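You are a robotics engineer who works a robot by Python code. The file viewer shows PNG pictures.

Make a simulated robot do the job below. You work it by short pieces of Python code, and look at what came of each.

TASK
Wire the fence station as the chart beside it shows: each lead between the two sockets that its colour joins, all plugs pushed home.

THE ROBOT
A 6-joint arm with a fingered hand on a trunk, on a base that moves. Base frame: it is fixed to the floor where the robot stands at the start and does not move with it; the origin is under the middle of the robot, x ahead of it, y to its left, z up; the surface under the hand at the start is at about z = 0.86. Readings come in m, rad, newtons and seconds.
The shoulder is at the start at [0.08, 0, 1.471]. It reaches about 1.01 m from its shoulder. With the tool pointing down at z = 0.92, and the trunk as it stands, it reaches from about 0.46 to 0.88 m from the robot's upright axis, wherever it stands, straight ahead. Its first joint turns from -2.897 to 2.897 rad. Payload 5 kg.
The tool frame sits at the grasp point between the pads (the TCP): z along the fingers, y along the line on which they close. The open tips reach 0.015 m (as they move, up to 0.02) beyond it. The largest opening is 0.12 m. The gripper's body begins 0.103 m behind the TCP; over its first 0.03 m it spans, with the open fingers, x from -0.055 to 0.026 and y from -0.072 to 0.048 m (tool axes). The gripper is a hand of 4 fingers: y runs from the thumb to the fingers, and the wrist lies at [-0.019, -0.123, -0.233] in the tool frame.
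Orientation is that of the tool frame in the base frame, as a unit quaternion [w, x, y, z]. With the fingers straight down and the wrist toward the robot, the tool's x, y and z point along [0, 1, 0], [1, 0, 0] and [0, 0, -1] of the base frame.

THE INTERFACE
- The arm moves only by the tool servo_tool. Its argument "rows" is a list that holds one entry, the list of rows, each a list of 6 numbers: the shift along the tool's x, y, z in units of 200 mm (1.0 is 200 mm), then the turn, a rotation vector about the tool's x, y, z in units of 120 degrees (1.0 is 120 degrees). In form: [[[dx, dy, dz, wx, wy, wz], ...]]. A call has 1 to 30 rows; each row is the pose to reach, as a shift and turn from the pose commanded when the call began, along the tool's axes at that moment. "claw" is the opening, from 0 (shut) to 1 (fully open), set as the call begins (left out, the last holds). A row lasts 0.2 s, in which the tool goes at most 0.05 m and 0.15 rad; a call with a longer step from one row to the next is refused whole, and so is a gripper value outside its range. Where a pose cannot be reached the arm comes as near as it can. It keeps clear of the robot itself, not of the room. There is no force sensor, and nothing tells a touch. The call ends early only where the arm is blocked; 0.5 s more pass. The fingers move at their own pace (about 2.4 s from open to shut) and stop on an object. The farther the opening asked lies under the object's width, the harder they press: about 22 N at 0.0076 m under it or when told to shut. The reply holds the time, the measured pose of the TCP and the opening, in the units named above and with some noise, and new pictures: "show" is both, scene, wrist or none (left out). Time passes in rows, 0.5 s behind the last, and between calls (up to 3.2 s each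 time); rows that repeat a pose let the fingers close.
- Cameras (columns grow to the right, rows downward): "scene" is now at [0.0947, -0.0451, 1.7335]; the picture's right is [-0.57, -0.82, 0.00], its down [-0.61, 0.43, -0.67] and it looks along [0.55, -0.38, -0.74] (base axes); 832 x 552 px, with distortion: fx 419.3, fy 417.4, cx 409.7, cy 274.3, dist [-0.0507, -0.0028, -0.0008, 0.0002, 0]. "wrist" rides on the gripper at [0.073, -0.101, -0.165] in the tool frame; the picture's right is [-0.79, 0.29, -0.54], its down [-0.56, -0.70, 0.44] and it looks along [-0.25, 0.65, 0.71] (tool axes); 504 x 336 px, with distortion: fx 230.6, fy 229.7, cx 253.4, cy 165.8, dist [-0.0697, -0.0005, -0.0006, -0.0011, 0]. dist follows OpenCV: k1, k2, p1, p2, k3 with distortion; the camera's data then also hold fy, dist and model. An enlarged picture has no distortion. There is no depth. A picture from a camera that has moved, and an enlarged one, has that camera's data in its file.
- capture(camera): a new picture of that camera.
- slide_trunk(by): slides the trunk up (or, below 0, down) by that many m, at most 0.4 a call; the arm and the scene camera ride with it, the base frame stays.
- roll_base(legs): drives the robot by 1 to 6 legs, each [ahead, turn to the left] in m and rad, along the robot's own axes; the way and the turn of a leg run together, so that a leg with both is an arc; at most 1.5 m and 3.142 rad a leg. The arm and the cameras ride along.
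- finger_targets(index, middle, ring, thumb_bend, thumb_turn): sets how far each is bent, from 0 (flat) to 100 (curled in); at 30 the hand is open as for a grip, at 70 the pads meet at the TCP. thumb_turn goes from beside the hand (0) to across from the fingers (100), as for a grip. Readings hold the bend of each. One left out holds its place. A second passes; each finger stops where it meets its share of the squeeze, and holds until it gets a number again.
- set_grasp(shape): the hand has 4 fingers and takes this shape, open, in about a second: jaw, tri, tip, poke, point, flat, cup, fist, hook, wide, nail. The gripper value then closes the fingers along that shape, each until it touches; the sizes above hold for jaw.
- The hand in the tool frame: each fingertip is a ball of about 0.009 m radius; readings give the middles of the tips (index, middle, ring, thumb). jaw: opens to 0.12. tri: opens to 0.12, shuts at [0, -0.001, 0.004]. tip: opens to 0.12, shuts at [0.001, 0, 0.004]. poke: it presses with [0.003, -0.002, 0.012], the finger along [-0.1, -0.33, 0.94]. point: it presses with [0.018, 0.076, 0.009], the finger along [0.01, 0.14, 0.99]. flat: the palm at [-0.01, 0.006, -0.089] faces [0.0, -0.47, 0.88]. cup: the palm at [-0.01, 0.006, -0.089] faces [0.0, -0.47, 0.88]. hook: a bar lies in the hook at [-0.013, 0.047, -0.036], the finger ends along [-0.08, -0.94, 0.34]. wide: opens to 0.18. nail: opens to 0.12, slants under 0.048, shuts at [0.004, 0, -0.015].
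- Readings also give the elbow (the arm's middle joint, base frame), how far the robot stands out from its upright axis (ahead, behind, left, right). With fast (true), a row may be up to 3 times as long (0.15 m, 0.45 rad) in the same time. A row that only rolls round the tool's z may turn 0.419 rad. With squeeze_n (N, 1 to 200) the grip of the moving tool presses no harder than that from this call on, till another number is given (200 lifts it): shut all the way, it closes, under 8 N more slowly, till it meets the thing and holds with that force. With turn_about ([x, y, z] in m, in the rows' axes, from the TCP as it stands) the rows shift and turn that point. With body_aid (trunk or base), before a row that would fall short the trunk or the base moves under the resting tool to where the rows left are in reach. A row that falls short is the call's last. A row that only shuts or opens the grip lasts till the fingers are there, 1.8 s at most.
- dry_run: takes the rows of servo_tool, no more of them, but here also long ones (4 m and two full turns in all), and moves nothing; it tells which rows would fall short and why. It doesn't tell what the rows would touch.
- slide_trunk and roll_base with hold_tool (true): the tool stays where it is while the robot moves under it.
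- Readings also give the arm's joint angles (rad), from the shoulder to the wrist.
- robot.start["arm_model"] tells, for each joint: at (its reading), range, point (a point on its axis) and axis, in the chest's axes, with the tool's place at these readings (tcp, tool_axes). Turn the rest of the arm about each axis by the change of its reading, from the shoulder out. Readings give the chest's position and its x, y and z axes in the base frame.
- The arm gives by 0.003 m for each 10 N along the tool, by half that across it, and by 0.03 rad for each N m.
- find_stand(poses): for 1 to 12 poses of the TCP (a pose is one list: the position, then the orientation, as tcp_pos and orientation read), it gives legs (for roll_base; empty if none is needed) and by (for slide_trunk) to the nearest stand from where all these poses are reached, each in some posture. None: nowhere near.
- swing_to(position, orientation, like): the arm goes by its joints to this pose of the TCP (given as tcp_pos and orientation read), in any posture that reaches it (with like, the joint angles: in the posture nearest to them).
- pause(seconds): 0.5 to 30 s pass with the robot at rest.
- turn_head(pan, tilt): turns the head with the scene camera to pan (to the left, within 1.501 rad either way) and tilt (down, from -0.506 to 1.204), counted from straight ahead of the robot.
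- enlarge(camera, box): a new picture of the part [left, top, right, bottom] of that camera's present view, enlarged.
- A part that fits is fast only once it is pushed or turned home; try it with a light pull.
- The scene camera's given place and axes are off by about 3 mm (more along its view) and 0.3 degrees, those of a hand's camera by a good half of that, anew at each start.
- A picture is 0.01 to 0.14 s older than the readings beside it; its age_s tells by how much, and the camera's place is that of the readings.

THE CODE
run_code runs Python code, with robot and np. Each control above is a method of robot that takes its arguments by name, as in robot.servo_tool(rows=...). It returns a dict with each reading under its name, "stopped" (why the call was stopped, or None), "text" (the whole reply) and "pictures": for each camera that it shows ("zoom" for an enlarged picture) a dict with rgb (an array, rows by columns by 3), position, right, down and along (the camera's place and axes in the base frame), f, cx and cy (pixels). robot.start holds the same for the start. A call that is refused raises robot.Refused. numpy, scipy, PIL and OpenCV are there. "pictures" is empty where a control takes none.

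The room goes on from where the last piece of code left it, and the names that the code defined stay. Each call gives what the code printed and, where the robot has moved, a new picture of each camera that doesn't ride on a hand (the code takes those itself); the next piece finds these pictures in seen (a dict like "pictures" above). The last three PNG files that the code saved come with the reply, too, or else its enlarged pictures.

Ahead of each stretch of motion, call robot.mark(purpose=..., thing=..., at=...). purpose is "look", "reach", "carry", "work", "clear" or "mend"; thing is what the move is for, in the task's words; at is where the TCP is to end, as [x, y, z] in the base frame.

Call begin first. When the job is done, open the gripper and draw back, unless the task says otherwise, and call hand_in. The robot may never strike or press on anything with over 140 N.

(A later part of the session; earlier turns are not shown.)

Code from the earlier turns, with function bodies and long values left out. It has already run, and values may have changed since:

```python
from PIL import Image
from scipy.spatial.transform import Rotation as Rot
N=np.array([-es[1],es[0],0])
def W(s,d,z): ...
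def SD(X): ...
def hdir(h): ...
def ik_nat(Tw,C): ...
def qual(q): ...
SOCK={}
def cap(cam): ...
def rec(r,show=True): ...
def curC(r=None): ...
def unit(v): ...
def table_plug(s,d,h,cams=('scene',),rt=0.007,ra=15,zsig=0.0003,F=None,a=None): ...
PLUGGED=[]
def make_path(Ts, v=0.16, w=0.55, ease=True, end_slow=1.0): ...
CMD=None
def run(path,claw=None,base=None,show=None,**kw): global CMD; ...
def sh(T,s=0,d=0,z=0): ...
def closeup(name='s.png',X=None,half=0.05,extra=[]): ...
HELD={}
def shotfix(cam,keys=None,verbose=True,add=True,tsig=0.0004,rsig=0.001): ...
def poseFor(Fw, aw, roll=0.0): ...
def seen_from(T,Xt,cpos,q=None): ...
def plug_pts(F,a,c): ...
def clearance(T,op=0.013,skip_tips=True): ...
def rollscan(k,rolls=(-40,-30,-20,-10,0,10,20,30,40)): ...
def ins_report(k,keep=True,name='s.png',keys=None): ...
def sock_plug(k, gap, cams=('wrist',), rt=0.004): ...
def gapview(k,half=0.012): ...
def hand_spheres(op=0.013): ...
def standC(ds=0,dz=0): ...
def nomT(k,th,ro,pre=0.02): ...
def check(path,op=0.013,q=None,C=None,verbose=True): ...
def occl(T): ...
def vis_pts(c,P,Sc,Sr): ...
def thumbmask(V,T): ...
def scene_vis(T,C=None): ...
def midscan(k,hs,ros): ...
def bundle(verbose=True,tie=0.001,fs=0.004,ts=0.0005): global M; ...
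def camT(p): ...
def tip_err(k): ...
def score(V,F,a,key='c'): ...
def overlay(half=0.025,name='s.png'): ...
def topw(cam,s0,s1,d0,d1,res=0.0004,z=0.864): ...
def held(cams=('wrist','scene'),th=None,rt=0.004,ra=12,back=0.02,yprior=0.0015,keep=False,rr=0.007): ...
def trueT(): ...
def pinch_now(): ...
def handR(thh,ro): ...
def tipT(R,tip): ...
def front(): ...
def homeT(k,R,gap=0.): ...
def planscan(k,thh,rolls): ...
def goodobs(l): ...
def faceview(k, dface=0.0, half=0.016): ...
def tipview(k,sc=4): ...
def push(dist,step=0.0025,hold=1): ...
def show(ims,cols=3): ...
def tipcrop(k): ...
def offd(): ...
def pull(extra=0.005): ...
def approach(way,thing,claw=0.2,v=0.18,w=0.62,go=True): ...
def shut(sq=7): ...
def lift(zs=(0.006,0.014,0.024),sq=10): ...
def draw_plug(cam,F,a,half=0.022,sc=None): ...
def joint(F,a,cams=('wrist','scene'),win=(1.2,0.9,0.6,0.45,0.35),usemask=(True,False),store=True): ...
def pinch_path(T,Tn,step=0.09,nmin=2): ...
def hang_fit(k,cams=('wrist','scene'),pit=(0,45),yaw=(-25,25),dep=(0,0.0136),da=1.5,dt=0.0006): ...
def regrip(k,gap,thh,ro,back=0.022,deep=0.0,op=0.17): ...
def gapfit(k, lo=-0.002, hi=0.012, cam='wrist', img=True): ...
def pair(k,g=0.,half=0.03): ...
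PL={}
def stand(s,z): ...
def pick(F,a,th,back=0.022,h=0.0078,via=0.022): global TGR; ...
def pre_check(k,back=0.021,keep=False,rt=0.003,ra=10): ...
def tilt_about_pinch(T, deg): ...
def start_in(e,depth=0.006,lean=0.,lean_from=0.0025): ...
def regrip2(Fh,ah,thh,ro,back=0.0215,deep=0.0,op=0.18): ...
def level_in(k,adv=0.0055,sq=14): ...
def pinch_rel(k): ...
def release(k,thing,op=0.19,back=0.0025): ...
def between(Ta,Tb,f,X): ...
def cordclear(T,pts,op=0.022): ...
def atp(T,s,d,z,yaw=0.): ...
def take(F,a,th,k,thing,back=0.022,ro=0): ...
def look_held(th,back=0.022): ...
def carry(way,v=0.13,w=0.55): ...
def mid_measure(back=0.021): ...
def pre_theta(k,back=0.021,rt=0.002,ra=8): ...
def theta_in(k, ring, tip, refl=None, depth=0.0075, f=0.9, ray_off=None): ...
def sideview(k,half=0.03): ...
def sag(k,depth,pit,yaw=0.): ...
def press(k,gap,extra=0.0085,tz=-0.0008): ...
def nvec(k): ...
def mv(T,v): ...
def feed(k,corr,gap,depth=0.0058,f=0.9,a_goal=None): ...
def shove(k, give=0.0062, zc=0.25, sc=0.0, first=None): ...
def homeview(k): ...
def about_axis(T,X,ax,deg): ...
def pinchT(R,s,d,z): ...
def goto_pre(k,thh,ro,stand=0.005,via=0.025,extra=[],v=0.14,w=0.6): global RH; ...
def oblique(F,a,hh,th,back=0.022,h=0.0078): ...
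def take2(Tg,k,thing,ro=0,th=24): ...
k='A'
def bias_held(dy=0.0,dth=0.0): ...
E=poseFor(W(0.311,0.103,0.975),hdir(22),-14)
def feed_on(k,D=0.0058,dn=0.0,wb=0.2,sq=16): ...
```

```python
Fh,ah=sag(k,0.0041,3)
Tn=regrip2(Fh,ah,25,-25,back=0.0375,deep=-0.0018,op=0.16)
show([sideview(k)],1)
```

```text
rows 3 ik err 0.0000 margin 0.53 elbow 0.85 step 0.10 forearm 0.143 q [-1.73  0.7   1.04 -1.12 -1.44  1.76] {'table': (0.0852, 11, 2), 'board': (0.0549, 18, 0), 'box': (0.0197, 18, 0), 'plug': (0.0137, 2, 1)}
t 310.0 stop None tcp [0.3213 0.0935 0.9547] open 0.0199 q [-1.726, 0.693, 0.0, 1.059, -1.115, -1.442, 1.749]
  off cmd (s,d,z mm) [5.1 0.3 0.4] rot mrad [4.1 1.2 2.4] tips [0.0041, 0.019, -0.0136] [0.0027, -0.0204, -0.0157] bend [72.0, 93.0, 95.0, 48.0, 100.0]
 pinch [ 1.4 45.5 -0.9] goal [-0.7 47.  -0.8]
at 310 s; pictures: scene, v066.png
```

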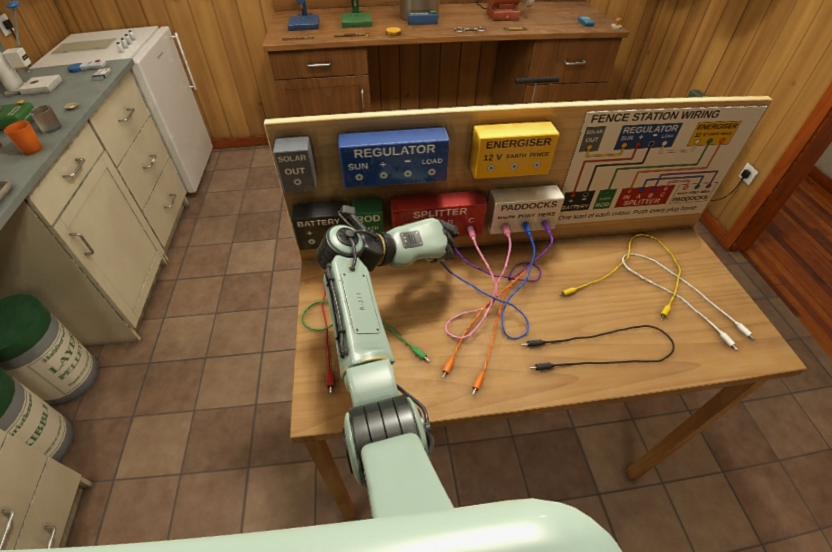

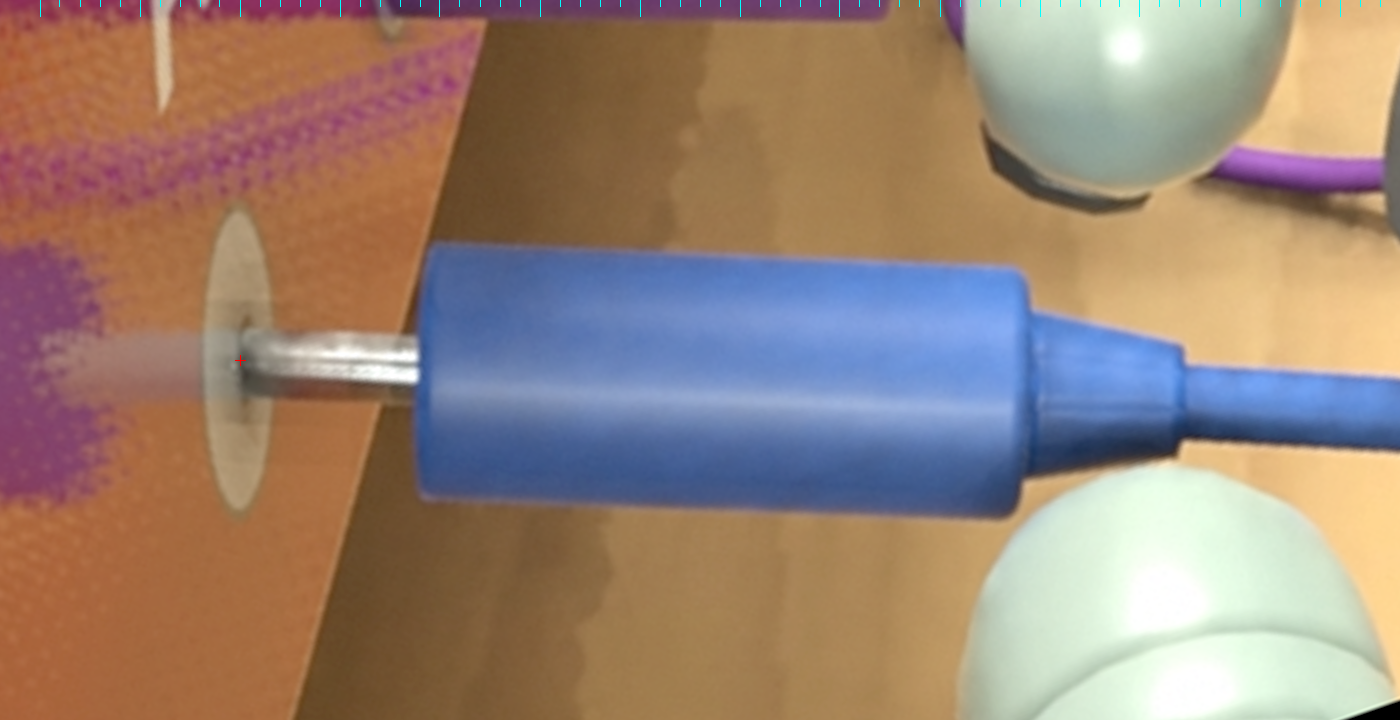

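```python
T1=sh(CMD,s=-0.002,d=0.0012,z=0.0002)
r=run([T1,T1,T1],base=CMD,claw=0.0,squeeze_n=12)
print(pinch_rel(k)*1e3,pinch_now());show([sideview(k)],1)
```

```text
t 311.1 stop None tcp [0.319  0.0941 0.9559] open 0.0029 q [-1.73, 0.691, 0.0, 1.061, -1.117, -1.45, 1.747]
  off cmd (s,d,z mm) [ 4.9 -0.3  1.4] rot mrad [ 3.2 -1.6  5.8] tips [0.0045, 0.0103, -0.0149] [0.0034, -0.0127, -0.016] bend [75.0, 93.0, 95.0, 48.0, 100.0]
[-0.9157 47.2774 -0.7848] (array([ 0.0039,  0.0018, -0.0155]), array([0.0477, 0.9977, 0.0477]), np.float64(0.02305254866603691))
at 311 s; pictures: scene, v067.png
```

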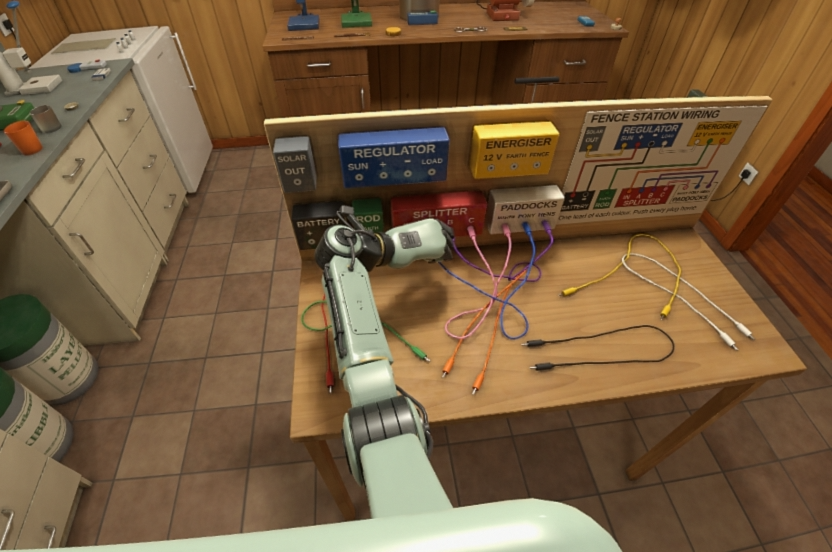

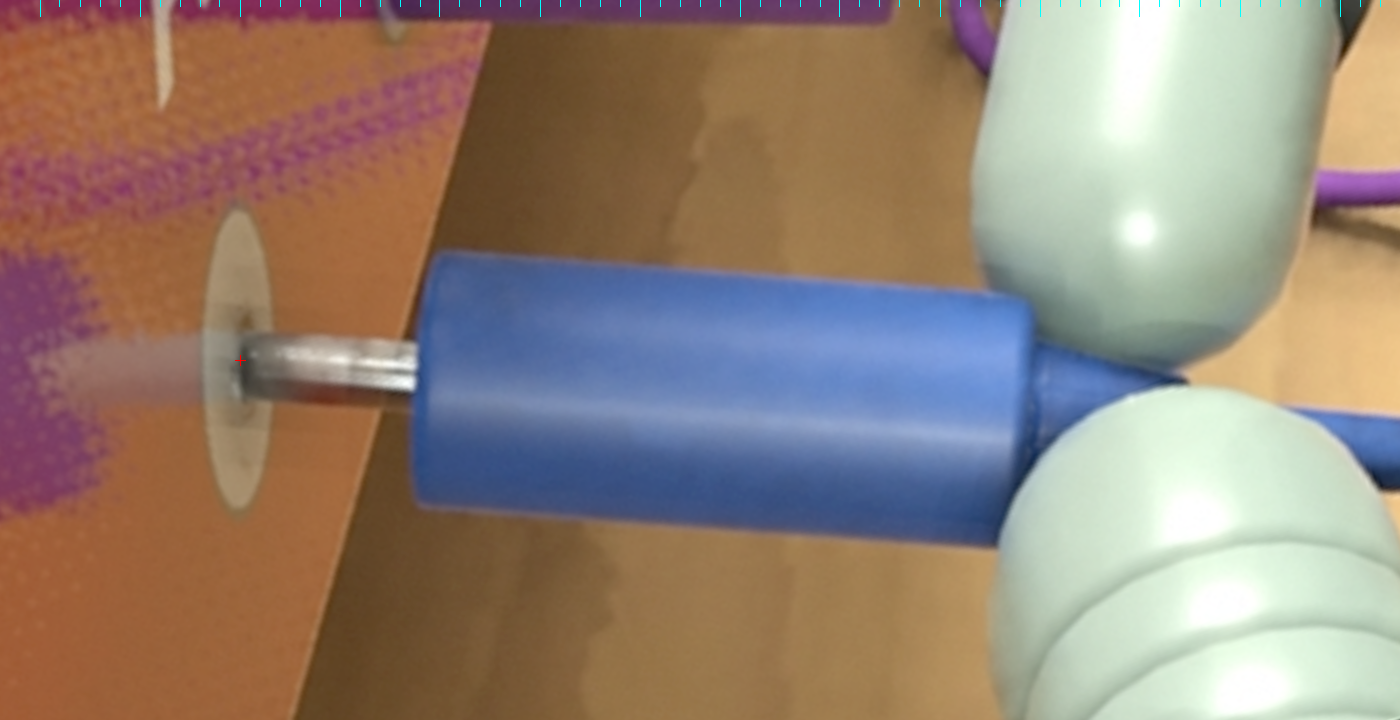

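```python
Tb=CMD
robot.mark(purpose='work',thing='blue lead plug into A',at=sh(Tb,d=-0.0105,z=0.0035)[:3,3].tolist())
r=run([sh(Tb,d=-x*1e-3,z=z*1e-3,s=s*1e-3) for x,z,s in((0.5,1.8,0.1),(2,3.3,0.3),(4.5,3.4,0.3),(7,3.2,0.3))],base=CMD,claw=0.0,squeeze_n=14)
print(pinch_rel(k)*1e3,pinch_now());show([sideview(k)],1)
```

```text
t 312.5 stop None tcp [0.32   0.0906 0.9589] open 0.0002 q [-1.728, 0.71, 0.0, 1.033, -1.119, -1.447, 1.754]
  off cmd (s,d,z mm) [5.5 3.2 1.2] rot mrad [ 2.8 -2.1  7.7] tips [0.0048, 0.0079, -0.0143] [0.0022, -0.0135, -0.016] bend [75.0, 100.0, 100.0, 48.0, 100.0]
[-0.0734 42.663   1.7806] (array([ 0.0035,  0.0002, -0.0152]), array([0.1202, 0.9896, 0.0786]), np.float64(0.021624291895921126))
at 313 s; pictures: scene, v068.png
```

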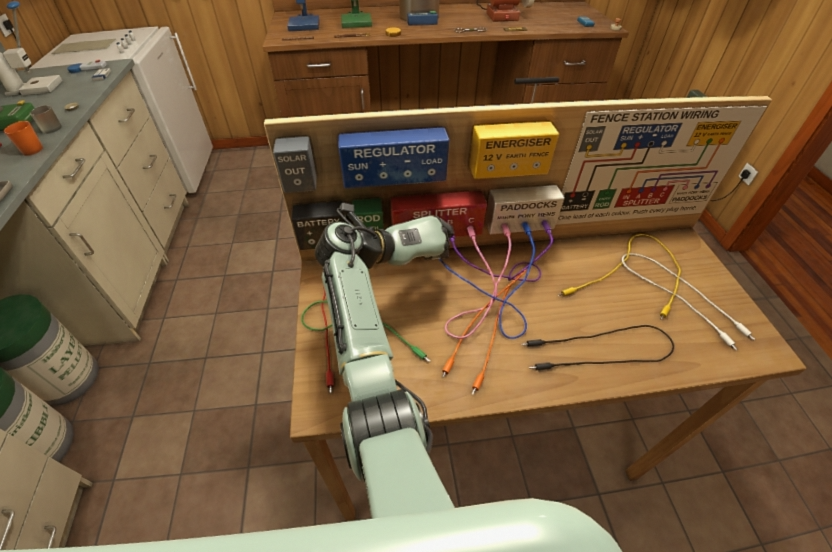

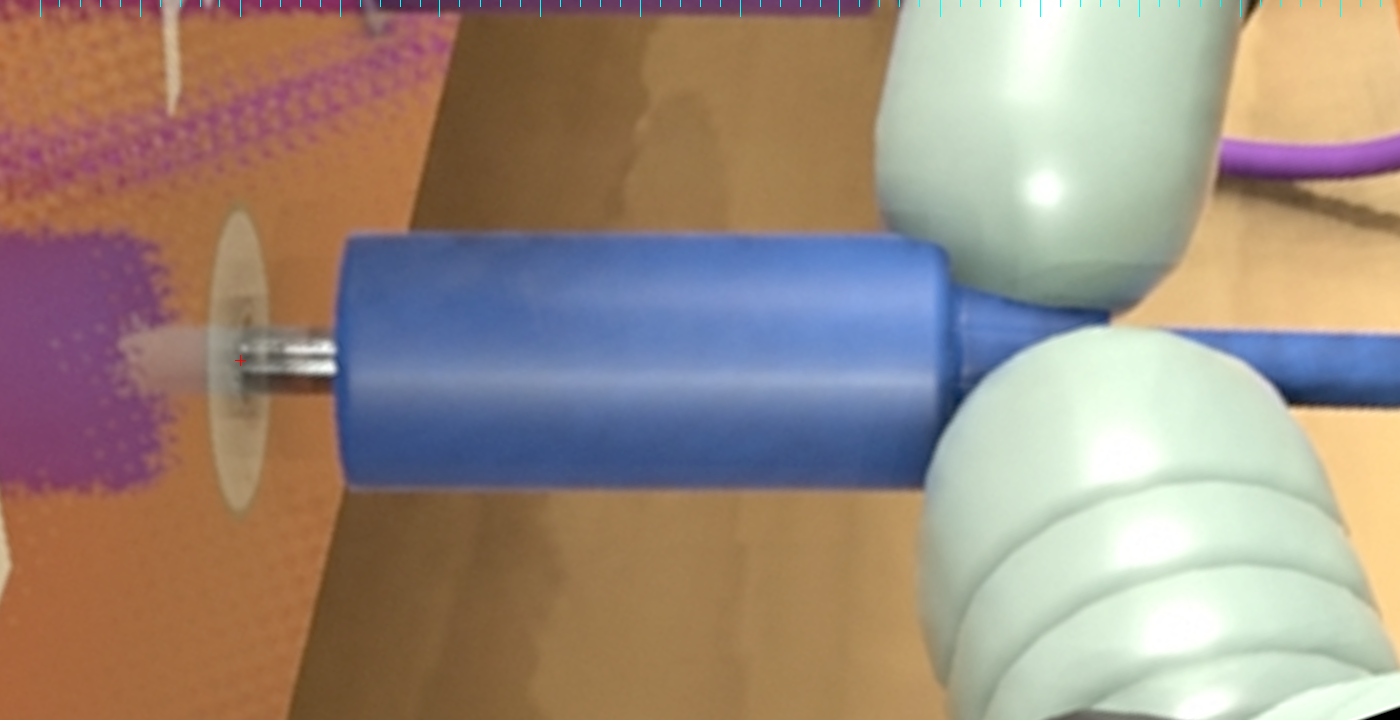

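```python
def finish(k,gap,extra=0.0042,give0=0.0024,zc=0.2,pull=0.003):
    e0=pinch_rel(k);Tb=CMD;D=gap+extra;n=int(np.ceil(D/0.0026))
    run([sh(Tb,d=-D*i/n,z=-zc*extra*(i/n)**2) for i in range(1,n+1)],base=CMD);e1=pinch_rel(k);g=give0+D-(e0-e1)[1]
    print(' pinch',np.round(e1*1e3,1),'give %.1f'%(g*1e3),'tips %.1f'%(pinch_now()[2]*1e3));return g
def tug(k,g,pull=0.003,zc=0.2):
    Tb=CMD;D=g+pull;run([sh(Tb,d=D*f,z=zc*min(D*f,g)) for f in(0.35,0.7,1)],base=CMD);print(' pinch',np.round(pinch_rel(k)*1e3,1))
g=finish(k,0.0052);im=sideview(k)
if g>0.005: tug(k,g)
show([im[100:620],sideview(k)[100:620]],1)
```

```text
t 313.7 stop None tcp [0.3207 0.0836 0.9588] open 0.0002 q [-1.724, 0.735, 0.0, 0.984, -1.122, -1.435, 1.778]
  off cmd (s,d,z mm) [6.2 5.6 2. ] rot mrad [-1.1 -3.8  6.4] tips [0.0048, 0.0079, -0.0143] [0.0007, -0.0124, -0.0158] bend [75.0, 100.0, 100.0, 48.0, 100.0]
 pinch [ 0.3 36.6  2. ] give 5.8 tips 20.8
t 314.8 stop None tcp [0.3185 0.0865 0.9579] open 0.0001 q [-1.726, 0.721, 0.0, 1.016, -1.119, -1.442, 1.761]
  off cmd (s,d,z mm) [ 4.  -0.2 -0.1] rot mrad [ 5.5 -1.3  4.2] tips [0.005, 0.0076, -0.0136] [0.0032, -0.0138, -0.0157] bend [75.0, 100.0, 100.0, 48.0, 100.0]
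 pinch [-0.5 38.1  1.6]
at 315 s; pictures: scene, v069.png
```

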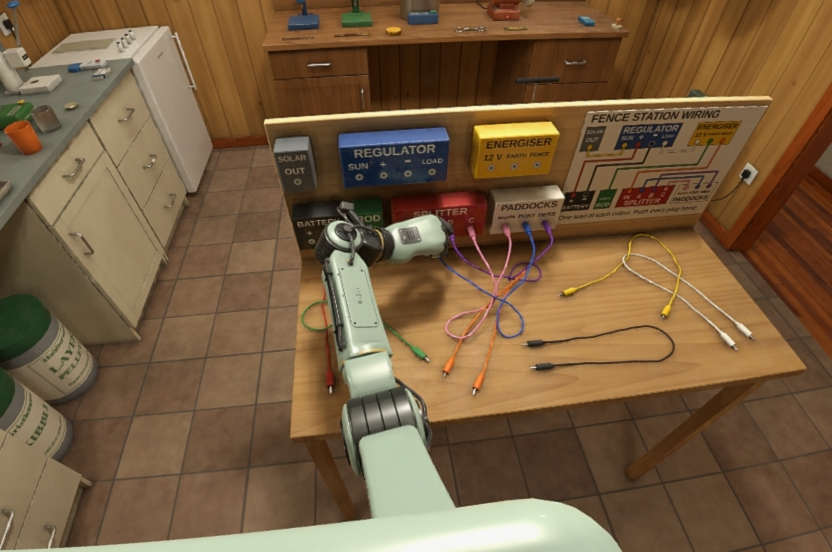

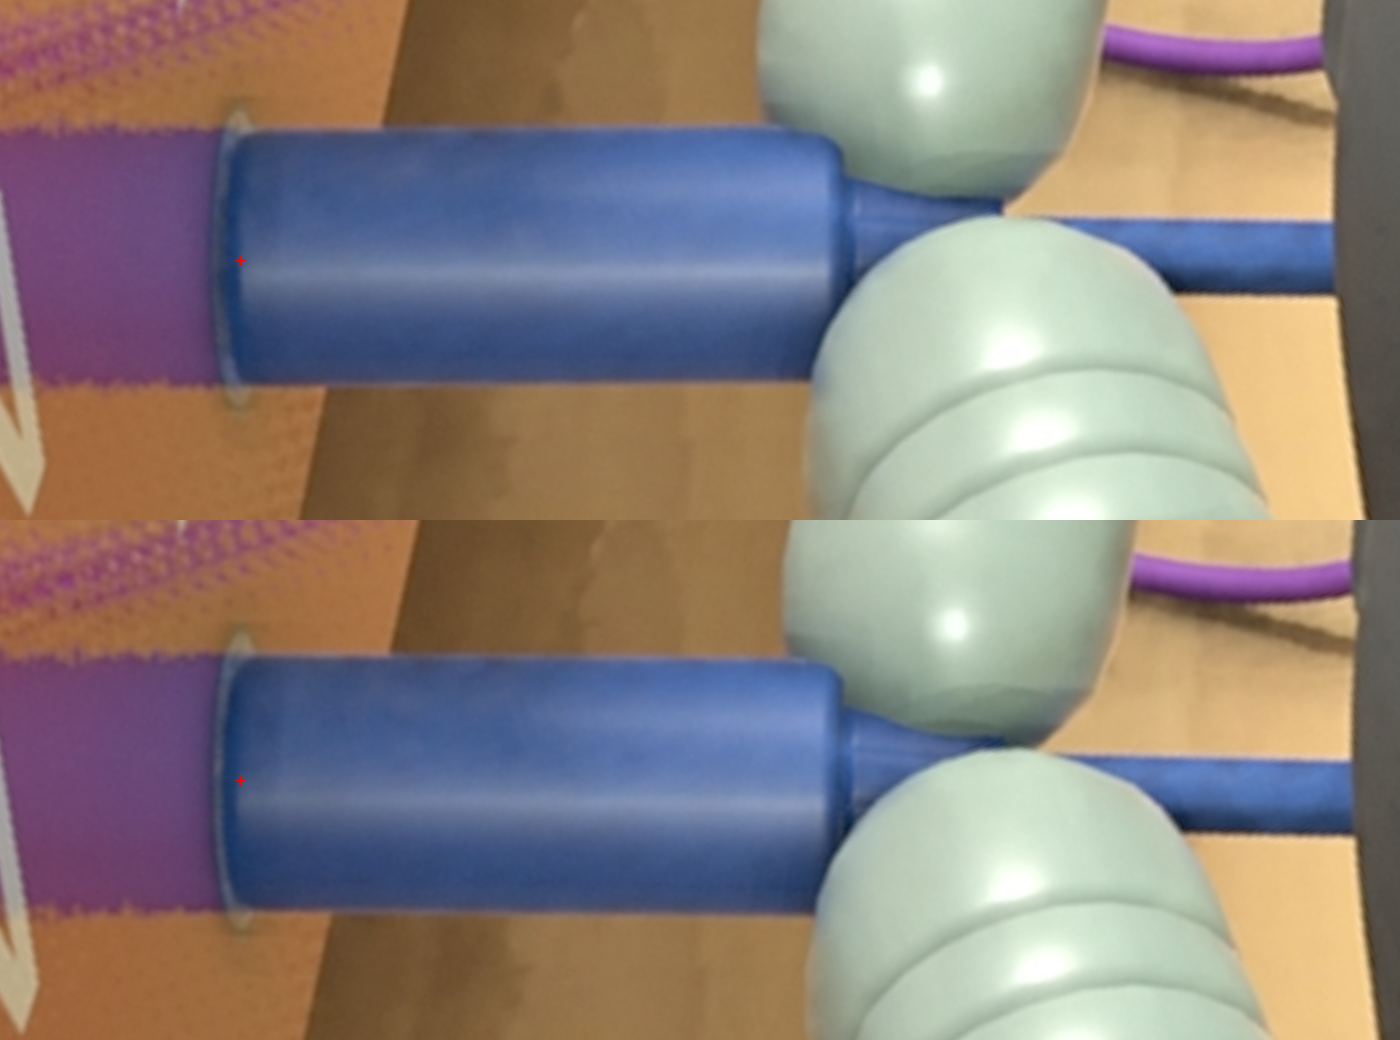

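```python
PLUGGED.append('A')
shotfix('scene',add=False,verbose=False)
Image.fromarray(topw('scene',0.2,0.82,0.03,0.45,0.0005)).save('top.png')
for nm in('O1','O2'):
    F_,a_,ims=table_plug(0,0,0,rt=0.012,ra=18,F=PL[nm][0],a=PL[nm][1]);PL[nm]=(F_,a_)
for nm in('O1','O2'):
  for th in(20,24,28):
    print(nm,th,*['%d: %.2f/%.2f |'%(hh,qual(ik_nat(oblique(*PL[nm],hh,th),curC())),qual(ik_nat(sh(oblique(*PL[nm],hh,th),z=0.03),curC()))) for hh in(145,135,125)])
```

```text
plug mid [0.3101 0.3381 0.8664] head 146.1 pitch 0.6 score 24.9 ['27:0.01 11:0.04 3:0.08 6:0.02 4:-0.14 1:-0.13']
plug mid [0.3613 0.3803 0.8664] head 144.8 pitch 0.7 score 26.4 ['28:0.01 12:0.05 6:0.19 6:-0.01 3:-0.07 1:-0.19']
O1 20 145: 0.06/0.01 | 135: 0.14/0.08 | 125: 0.21/0.15 |
O1 24 145: 0.05/-1.00 | 135: 0.12/0.06 | 125: 0.19/0.14 |
O1 28 145: 0.03/-1.00 | 135: 0.10/0.04 | 125: 0.17/0.12 |
O2 20 145: -1.00/-1.00 | 135: 0.04/-1.00 | 125: 0.12/0.06 |
O2 24 145: -1.00/-1.00 | 135: 0.02/-1.00 | 125: 0.10/0.04 |
O2 28 145: -1.00/-1.00 | 135: 0.00/-1.00 | 125: 0.08/0.03 |
at 315 s; pictures: top.png
```

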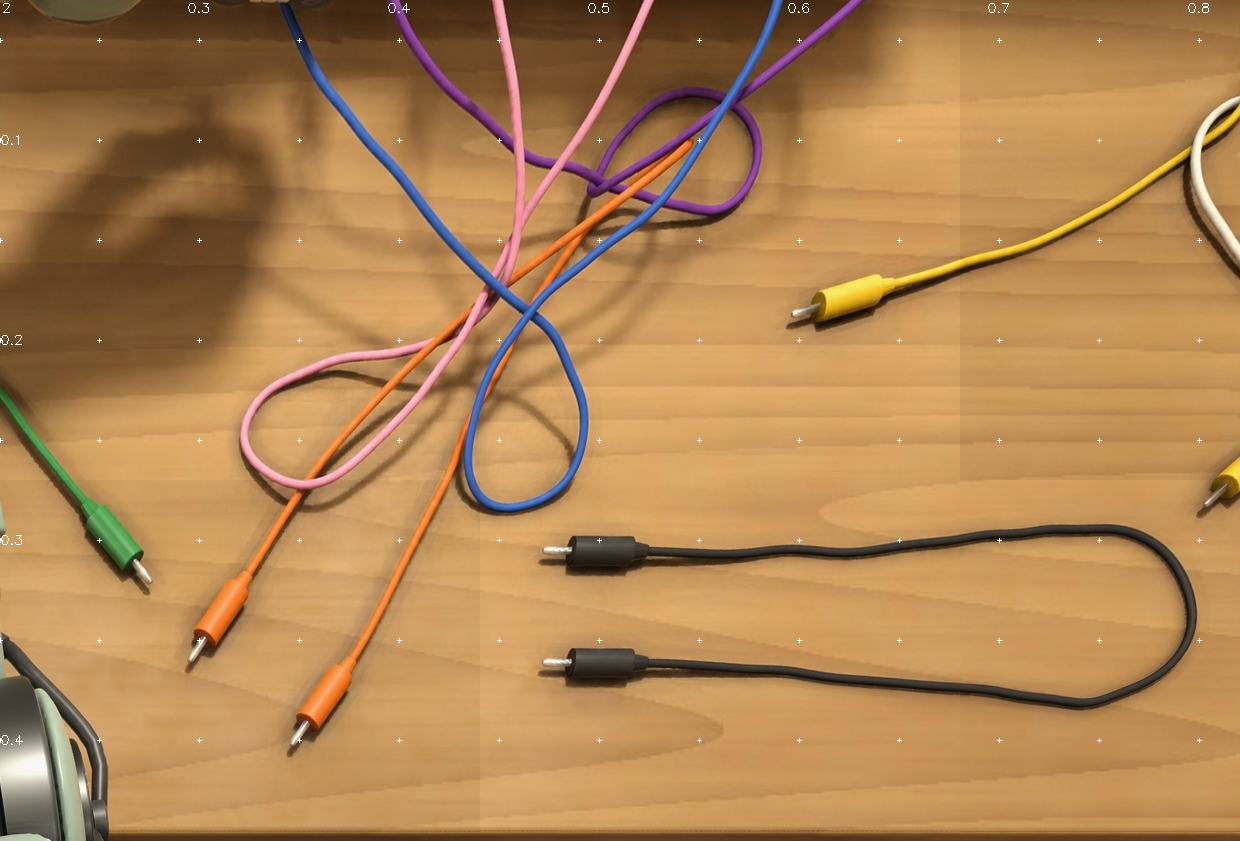

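```python
F,a=PL['O1'];Tg=oblique(F,a,134,25,0.021);Th=sh(Tg,z=0.032)
T0_,T1_=release('A','blue lead plug in A',op=0.17,back=0.0015)
T2_=between(T1_,Th,0.12,sh(T1_,d=0.045,z=0.012,s=-0.012)[:3,3])
path=make_path([T0_,T1_,T2_],v=0.2,w=0.62);ok,q=check(path,0.022)
T3_=sh(T2_,z=0.035);T4_=between(T3_,Th,0.55,W(0.29,0.27,0.965))
path2=make_path([T3_,T4_,Th],v=0.2,w=0.62);ok2,q=check(path2,0.024,C=standC(0,0.035),q=q)
if ok and ok2:
    r=run(path,base=T0_)
    robot.mark(purpose='reach',thing='orange lead plug',at=Tg[:3,3].tolist())
    r=rec(robot.slide_trunk(by=0.035))
    T=trueT();r=run(make_path([T,T4_,Th],v=0.2,w=0.62),base=T,claw=0.2)
    shotfix('scene',add=False,verbose=False)
    F,a,ims=table_plug(0,0,0,cams=('wrist',),rt=0.005,ra=8,F=F,a=a);PL['O1']=(F,a)
    closeup('s.png',F-0.015*a,0.06,ims)
```

```text
t 315.9 stop None tcp [0.319  0.0849 0.9597] open 0.021 q [-1.728, 0.724, 0.0, 1.012, -1.119, -1.44, 1.763]
  off cmd (s,d,z mm) [ 4.6 -0.4  1.7] rot mrad [ 5.5 -1.3  4.2] tips [0.004, 0.0193, -0.0154] [0.003, -0.0211, -0.0161] bend [72.0, 93.0, 95.0, 48.0, 100.0]
rows 6 ik err 0.0001 margin 0.50 elbow 1.03 step 0.22 forearm 0.132 q [-1.73  0.48  1.58 -0.93 -1.42  1.31] {'table': (0.0947, 11, 0), 'board': (0.0719, 18, 0), 'box': (0.0287, 18, 0), 'plug': (0.0067, 0, 0)}
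rows 20 ik err 0.0001 margin 0.12 elbow 1.36 step 0.16 forearm 0.139 q [-1.08  0.46  1.36  0.79 -1.88 -0.88] {'table': (0.0348, 2, 19), 'board': (0.1283, 2, 0), 'box': (0.0845, 2, 0), 'plug': (0.0818, 0, 0)}
t 317.5 stop None tcp [0.2987 0.1465 0.9916] open 0.021 q [-1.719, 0.471, 0.0, 1.599, -0.923, -1.421, 1.292]
  off cmd (s,d,z mm) [4.5 2.4 2.1] rot mrad [ 4.4 -1.  -1. ] tips [0.004, 0.0193, -0.0154] [0.003, -0.0211, -0.0161] bend [72.0, 93.0, 95.0, 48.0, 100.0]
t 318.6 stop None tcp [0.2979 0.1463 1.0263] open 0.021 q [-1.719, 0.471, 0.0, 1.599, -0.923, -1.422, 1.293]
t 322.9 stop None tcp [0.3145 0.3359 0.8851] open 0.0236 q [-1.08, 0.461, 0.0, 1.365, 0.791, -1.892, -0.873]
  off cmd (s,d,z mm) [ 3.2 -0.6  1.6] rot mrad [2.6 2.8 4.5] tips [0.0038, 0.0216, -0.0139] [0.0023, -0.022, -0.0166] bend [72.0, 93.0, 95.0, 48.0, 100.0]
plug mid [0.3096 0.3388 0.8665] head 146.6 pitch 0.0 score 18.2 ['19:0.03 9:0.00 3:0.12 6:-0.02 2:0.05 2:0.07']
at 323 s; pictures: scene, s.png
```

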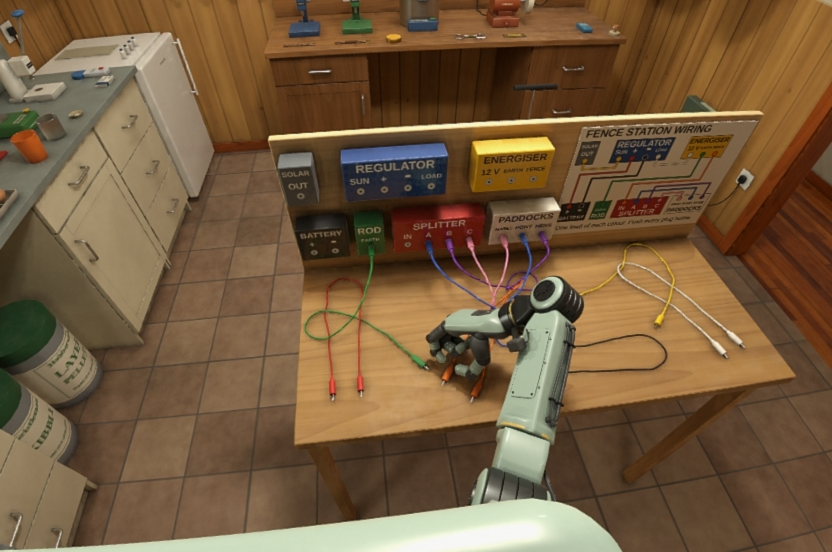

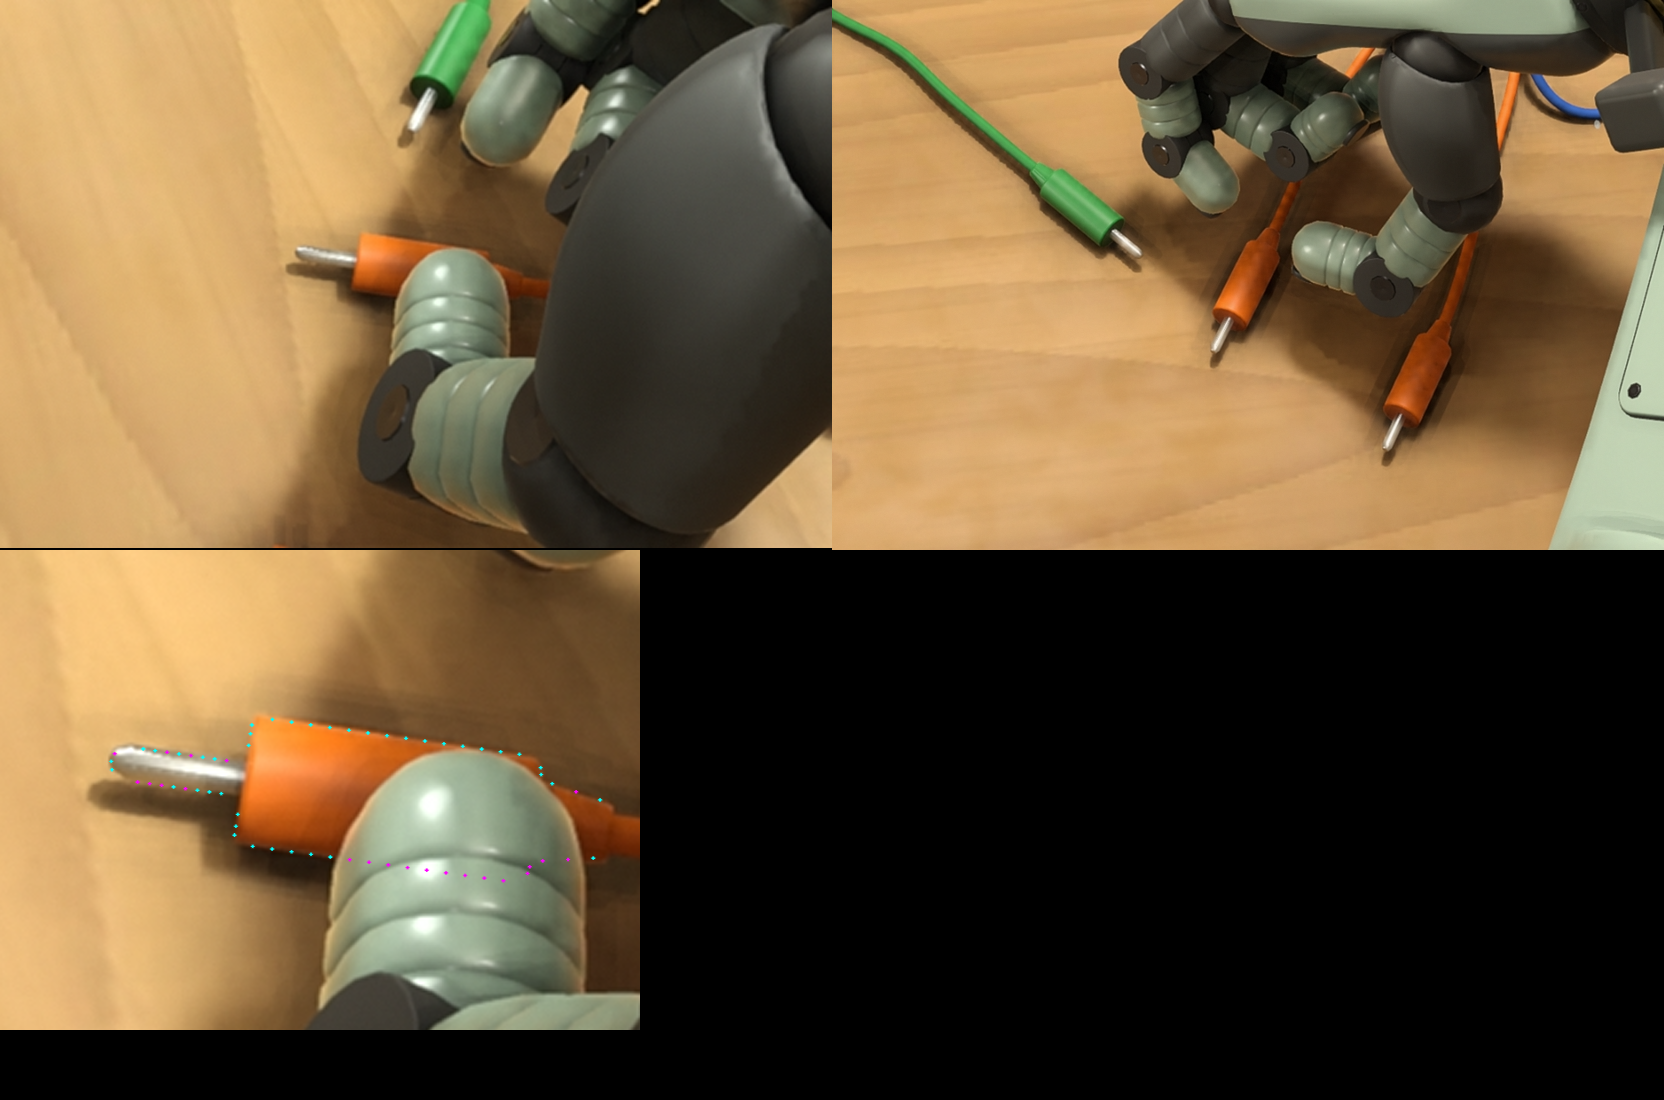

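```python
k='IN';SCAM=cap('scene')['position']
def best_mid(k,hs=(58,52,64),ros=(10,5,15,20,0),ds=0.008,dd=0.078,dz=0.008):
    best=None;c=SD(SOCK[k])
    for h in hs:
        for ro in ros:
            T=poseFor(W(c[0]+ds,c[1]+dd,c[2]+dz),hdir(h),ro);v,n,ang,q=scene_vis(T)
            if v>0.002 and q>0.1:
                sc=min(ang,30)-0.25*h-0.15*abs(ro)
                if best is None or sc>best[0]: best=(sc,T,h,ro,v,ang,q)
    print(' mid',None if best is None else np.round(best[2:],3));return None if best is None else best[1]
if take2(oblique(F,a,137,25,0.021),k,'orange lead plug to IN',ro=-18):
    F,a,ims=held(('wrist',),th=23,back=0.021)
    Tm=best_mid(k);E1=poseFor(W(0.28,0.27,0.945),hdir(105),0)
    if Tm is not None and carry([E1,Tm],v=0.15,w=0.6): F,a=mid_measure()
    planscan(k,22,(-22,-18,-14))
```

```text
rows 4 ik err 0.0000 margin 0.12 elbow 1.25 step 0.05 forearm 0.120 q [-1.09  0.47  1.25  0.77 -1.84 -0.98] {'table': (0.0028, 2, 3), 'board': (0.2404, 9, 3), 'box': (0.1965, 9, 1), 'plug': (0.1592, 9, 0)}
t 324.0 stop None tcp [0.3095 0.3367 0.8546] open 0.024 q [-1.094, 0.475, 0.0, 1.248, 0.77, -1.847, -0.984]
  off cmd (s,d,z mm) [-1.5 -0.6  3.1] rot mrad [ 0.1 -0.8 -4.1] tips [0.0037, 0.0212, -0.0156] [0.0032, -0.0224, -0.017] bend [72.0, 93.0, 95.0, 48.0, 100.0]
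 pinch height 9.9
t 325.1 stop None tcp [0.3097 0.3365 0.8543] open 0.0081 q [-1.094, 0.473, 0.0, 1.25, 0.77, -1.847, -0.984]
  tips [0.0052, 0.0113, -0.0137] [0.0034, -0.0171, -0.0172] bend [74.0, 93.0, 95.0, 48.0, 100.0]
 tips apart 28.7
t 326.1 stop None tcp [0.309  0.3367 0.8766] open 0.0068 q [-1.096, 0.475, 0.0, 1.312, 0.784, -1.892, -0.935]
  off cmd (s,d,z mm) [-2.  -0.6  1.1] rot mrad [ 1.4 -1.9 -2. ] tips [0.0054, 0.0103, -0.0147] [0.0032, -0.016, -0.0173] bend [75.0, 99.0, 100.0, 48.0, 100.0]
 held tip [33.6 -3.4  1.2] a [ 0.912 -0.136  0.387] theta 23.0 front 20.3 off axis [-1.6  1.   4.1] a.y -0.021 tips 26.5 ['19:-0.05 16:0.02 3:0.15 6:-0.04 2:0.04 3:0.20']
 mid [58.    15.     0.003 29.033  0.453]
rows 16 ik err 0.0000 margin 0.12 elbow 1.34 step 0.13 forearm 0.135 q [-1.4   0.62  1.44  0.05 -1.55  0.7 ] {'table': (0.0291, 2, 0), 'board': (0.0846, 3, 15), 'box': (0.0386, 3, 15), 'plug': (0.0177, 2, 15)}
t 329.8 stop None tcp [0.283  0.141  0.9681] open 0.0051 q [-1.403, 0.614, 0.0, 1.44, 0.052, -1.55, 0.705]
  off cmd (s,d,z mm) [-1.   0.1  1.2] rot mrad [-0.8  1.9 -1.7] tips [0.0049, 0.0103, -0.014] [0.0032, -0.016, -0.0173] bend [75.0, 100.0, 100.0, 48.0, 100.0]
 held tip [34.  -3.1  1.6] a [ 0.913 -0.106  0.394] theta 23.4 front 20.9 off axis [-1.5  0.4  3.6] a.y 0.002 tips 26.6 ['14:-0.02 14:0.04 6:-0.03 6:-0.05 2:-0.01 3:0.09']
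 held tip [34.1 -3.2  1.4] a [ 0.911 -0.098  0.4  ] theta 23.7 front 20.9 off axis [-1.4  0.   3.2] ['18:-0.06 11:0.03 2:0.25 6:-0.07 2:-0.04 3:0.04', '7:-0.01 16:0.12 1:-0.12 5:0.05 1:0.19 0:0.00']
22 -22 cam [0.094 0.058 1.096] {'board': (0.0394, 18), 'box': (0.005, 18), 'plug': (0.0091, 12)} ik 0.26 0.40
22 -18 cam [0.103 0.058 1.107] {'board': (0.0394, 18), 'box': (0.0104, 18), 'plug': (0.009, 2)} ik 0.35 0.47
22 -14 cam [0.113 0.058 1.118] {'board': (0.0394, 18), 'box': (0.0106, 18), 'plug': (0.0064, 2)} ik 0.43 0.46
at 330 s; pictures: scene, v070.png
```

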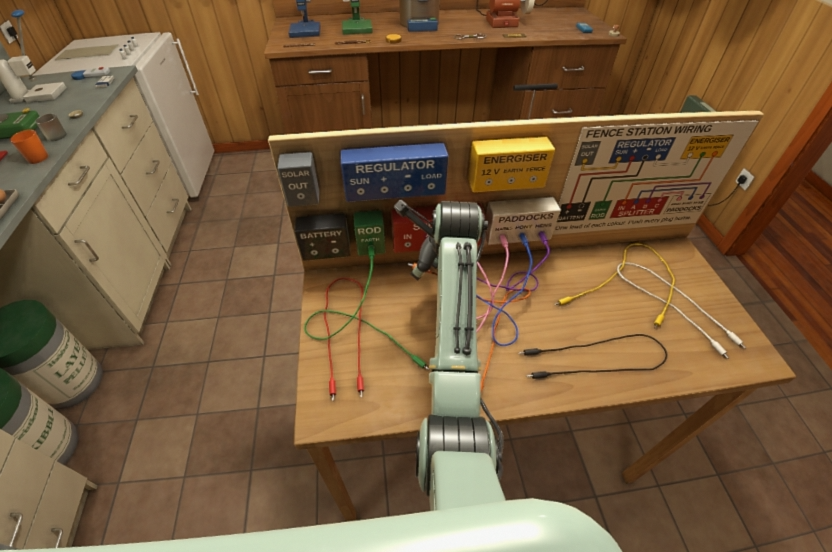

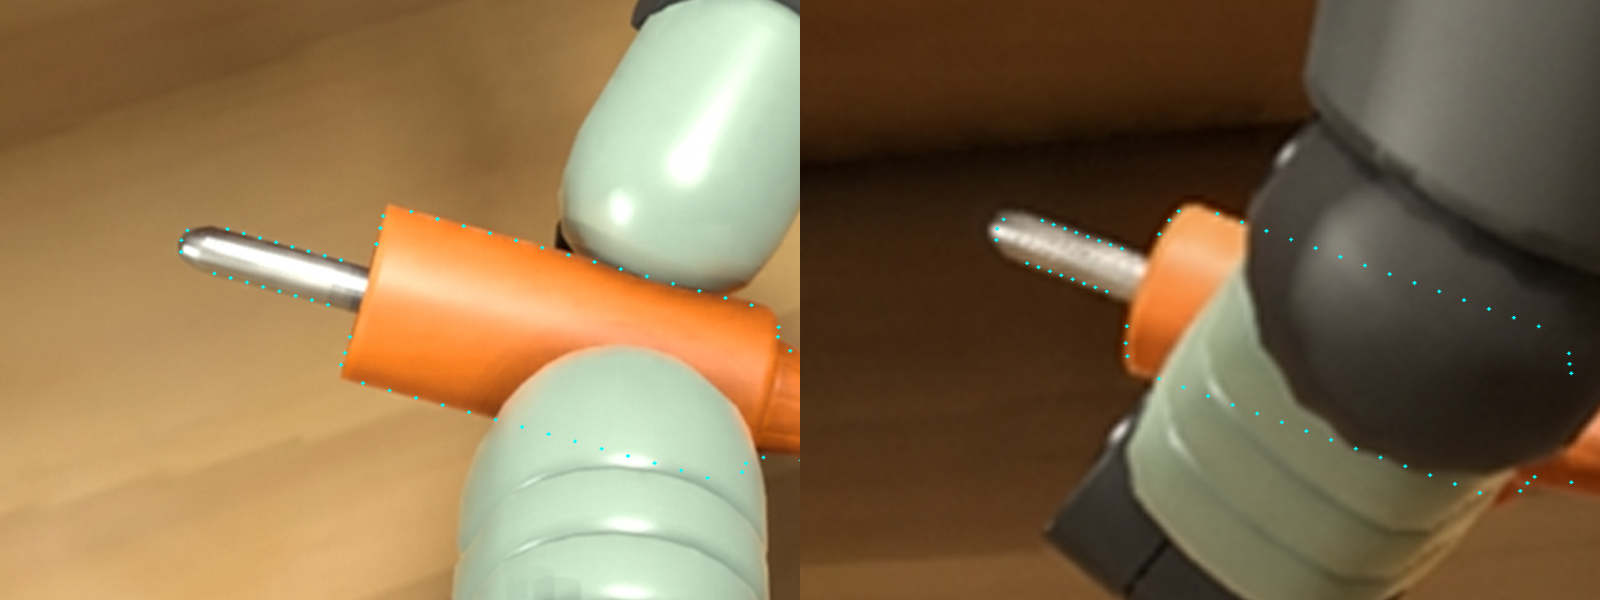

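```python
def to_pre(k,thh,ro,dy=0.03,dth=-0.8,stand=0.006):
    bias_held(dy,dth);c=SD(SOCK[k])
    E=poseFor(W(c[0],c[1]+0.053,c[2]+0.005),hdir(22),ro*0.5)
    ok=goto_pre(k,thh,ro,stand=stand,via=0.02,extra=[E]);return ok
if to_pre(k,23,-17): e=pre_theta(k)
```

```text
rows 14 ik err 0.0001 margin 0.46 elbow 0.86 step 0.13 forearm 0.158 q [-1.78  0.79  0.86 -1.01 -1.52  1.92] {'table': (0.0987, 11, 11), 'board': (0.0595, 18, 13), 'box': (0.0233, 18, 13), 'plug': (0.0135, 2, 13)}
t 333.1 stop None tcp [0.2679 0.0861 0.9581] open 0.0055 q [-1.782, 0.794, 0.0, 0.852, -1.014, -1.511, 1.923]
  off cmd (s,d,z mm) [ 1.3 -2.  -0.2] rot mrad [ 2.2  1.8 -3.3] tips [0.0049, 0.0103, -0.014] [0.0032, -0.016, -0.0173] bend [75.0, 99.0, 100.0, 48.0, 100.0]
 fix wrist [] [0. 0. 0. 0. 0. 0.] rms 0.00
 held tip [34.8 -2.3  1.1] a [ 0.92  -0.07   0.385] theta 22.7 front 21.3 off axis [-1.4 -0.   3.3] a.y 0.038 tips 26.6 ['20:-0.10 12:0.04 3:0.14 6:-0.02 2:0.03 3:0.06']
 tip - socket (s,d,z) mm [-1.31  3.43 -2.07] axis: right -0.2 up 0.1 deg
 tipview: 25 px/mm; graze 7.4 deg; n [0.67 0.74] ray [ 0.73 -0.67]
at 333 s; pictures: scene, v071.png
```

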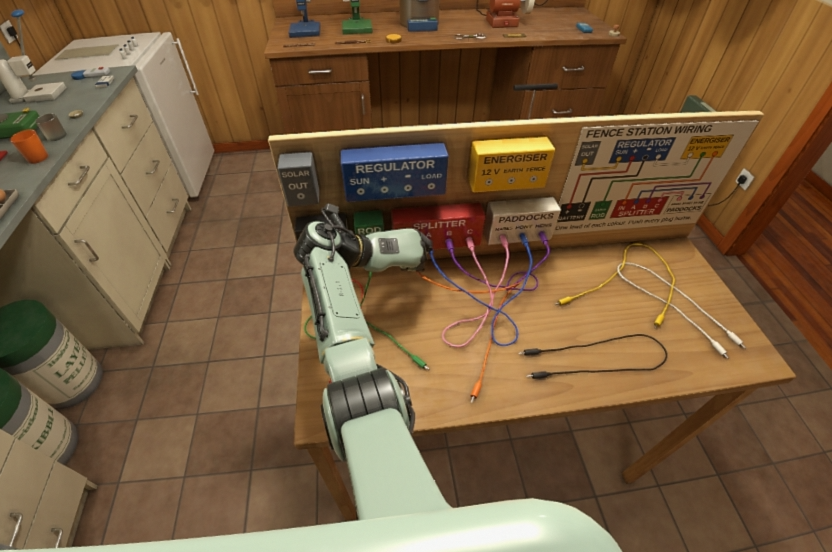

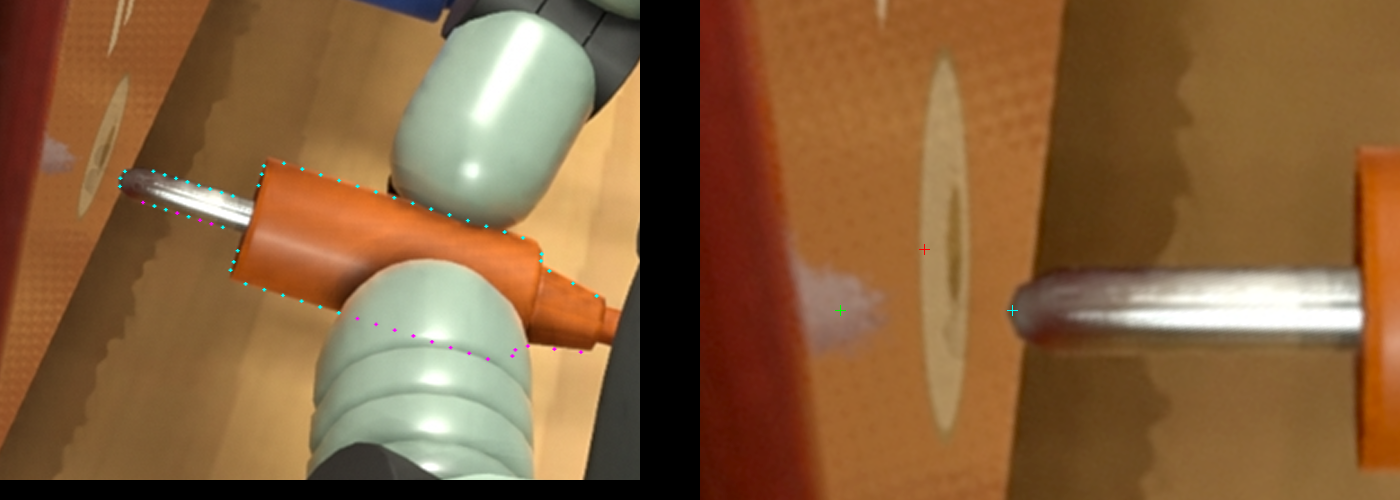

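```python
def pinlen(k):
    # visible pin length and tilt in the side view, from the body's edges
    T=trueT();F=SOCK[k]-0.011*N
    Fh,ah,t=hang_fit(k,cams=('wrist',),pit=(-4,8),yaw=(0,0),dep=(0.0,0.0136),da=1.0,dt=0.0004);return t
theta_in(k,(945,246),(1010,309),ray_off=0.0003,depth=0.0022)
im=sideview(k);show([im[100:620]],1)
```

```text
lateral -2.52 along ray 0.30 gap 2.56
rows 5 ik err 0.0000 margin 0.48 elbow 0.83 step 0.01 forearm 0.190 q [-1.78  0.81  0.83 -1.01 -1.51  1.93] {'table': (0.1, 11, 0), 'board': (0.0539, 18, 4), 'box': (0.0204, 18, 4), 'plug': (0.0125, 2, 4)}
t 334.5 stop None tcp [0.2712 0.0815 0.9599] open 0.0055 q [-1.777, 0.812, 0.0, 0.826, -1.014, -1.501, 1.929]
  off cmd (s,d,z mm) [ 3.2 -1.9 -0.5] rot mrad [ 3.4  4.6 -5.8] tips [0.0049, 0.0103, -0.014] [0.0032, -0.016, -0.0173] bend [75.0, 99.0, 100.0, 48.0, 100.0]
at 335 s; pictures: scene, v072.png
```

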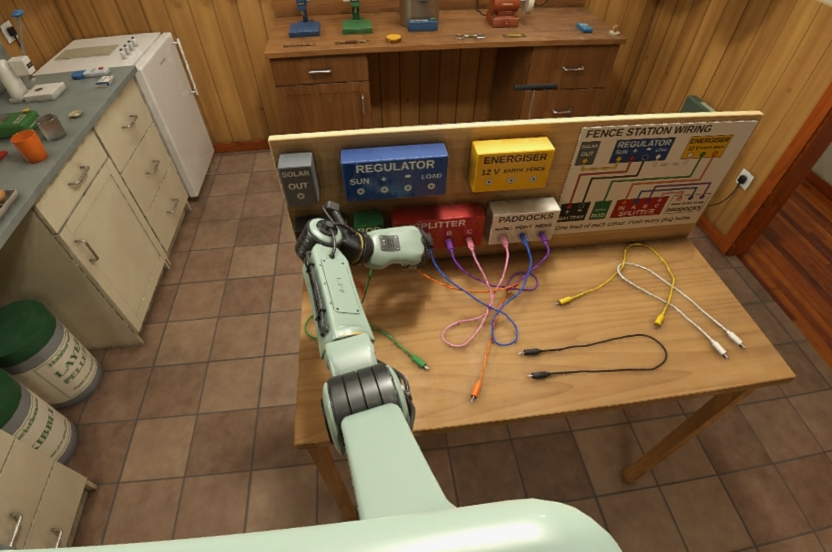

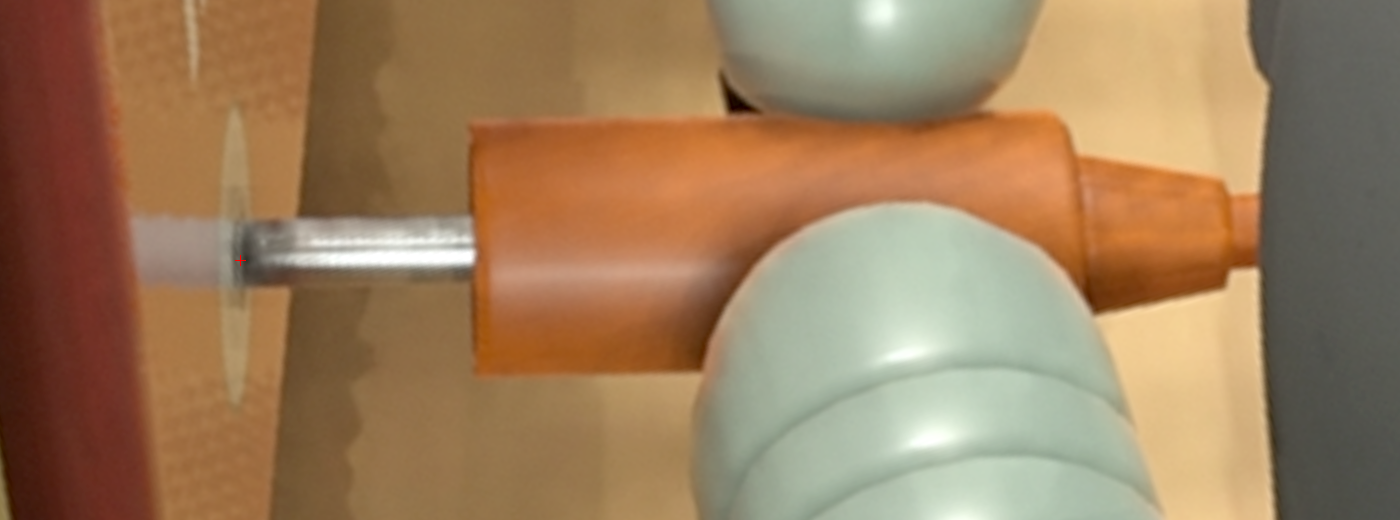

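```python
r=feed_on(k,0.0062,dn=0.0)
print(pinch_rel(k)*1e3,pinch_now());show([sideview(k)[100:620]],1)
```

```text
t 336.0 stop None tcp [0.2697 0.0779 0.9599] open 0.0032 q [-1.777, 0.831, 0.0, 0.782, -1.016, -1.489, 1.948]
  off cmd (s,d,z mm) [1.5 0.7 0.5] rot mrad [ 3.4  4.6 -5.8] tips [0.0061, 0.0104, -0.0147] [0.0022, -0.015, -0.0171] bend [75.0, 100.0, 100.0, 48.0, 100.0]
[-0.4382 29.7243  3.0074] (array([ 0.0042,  0.0007, -0.0159]), array([0.1511, 0.9841, 0.093 ]), np.float64(0.025809494377069846))
at 336 s; pictures: scene, v073.png
```

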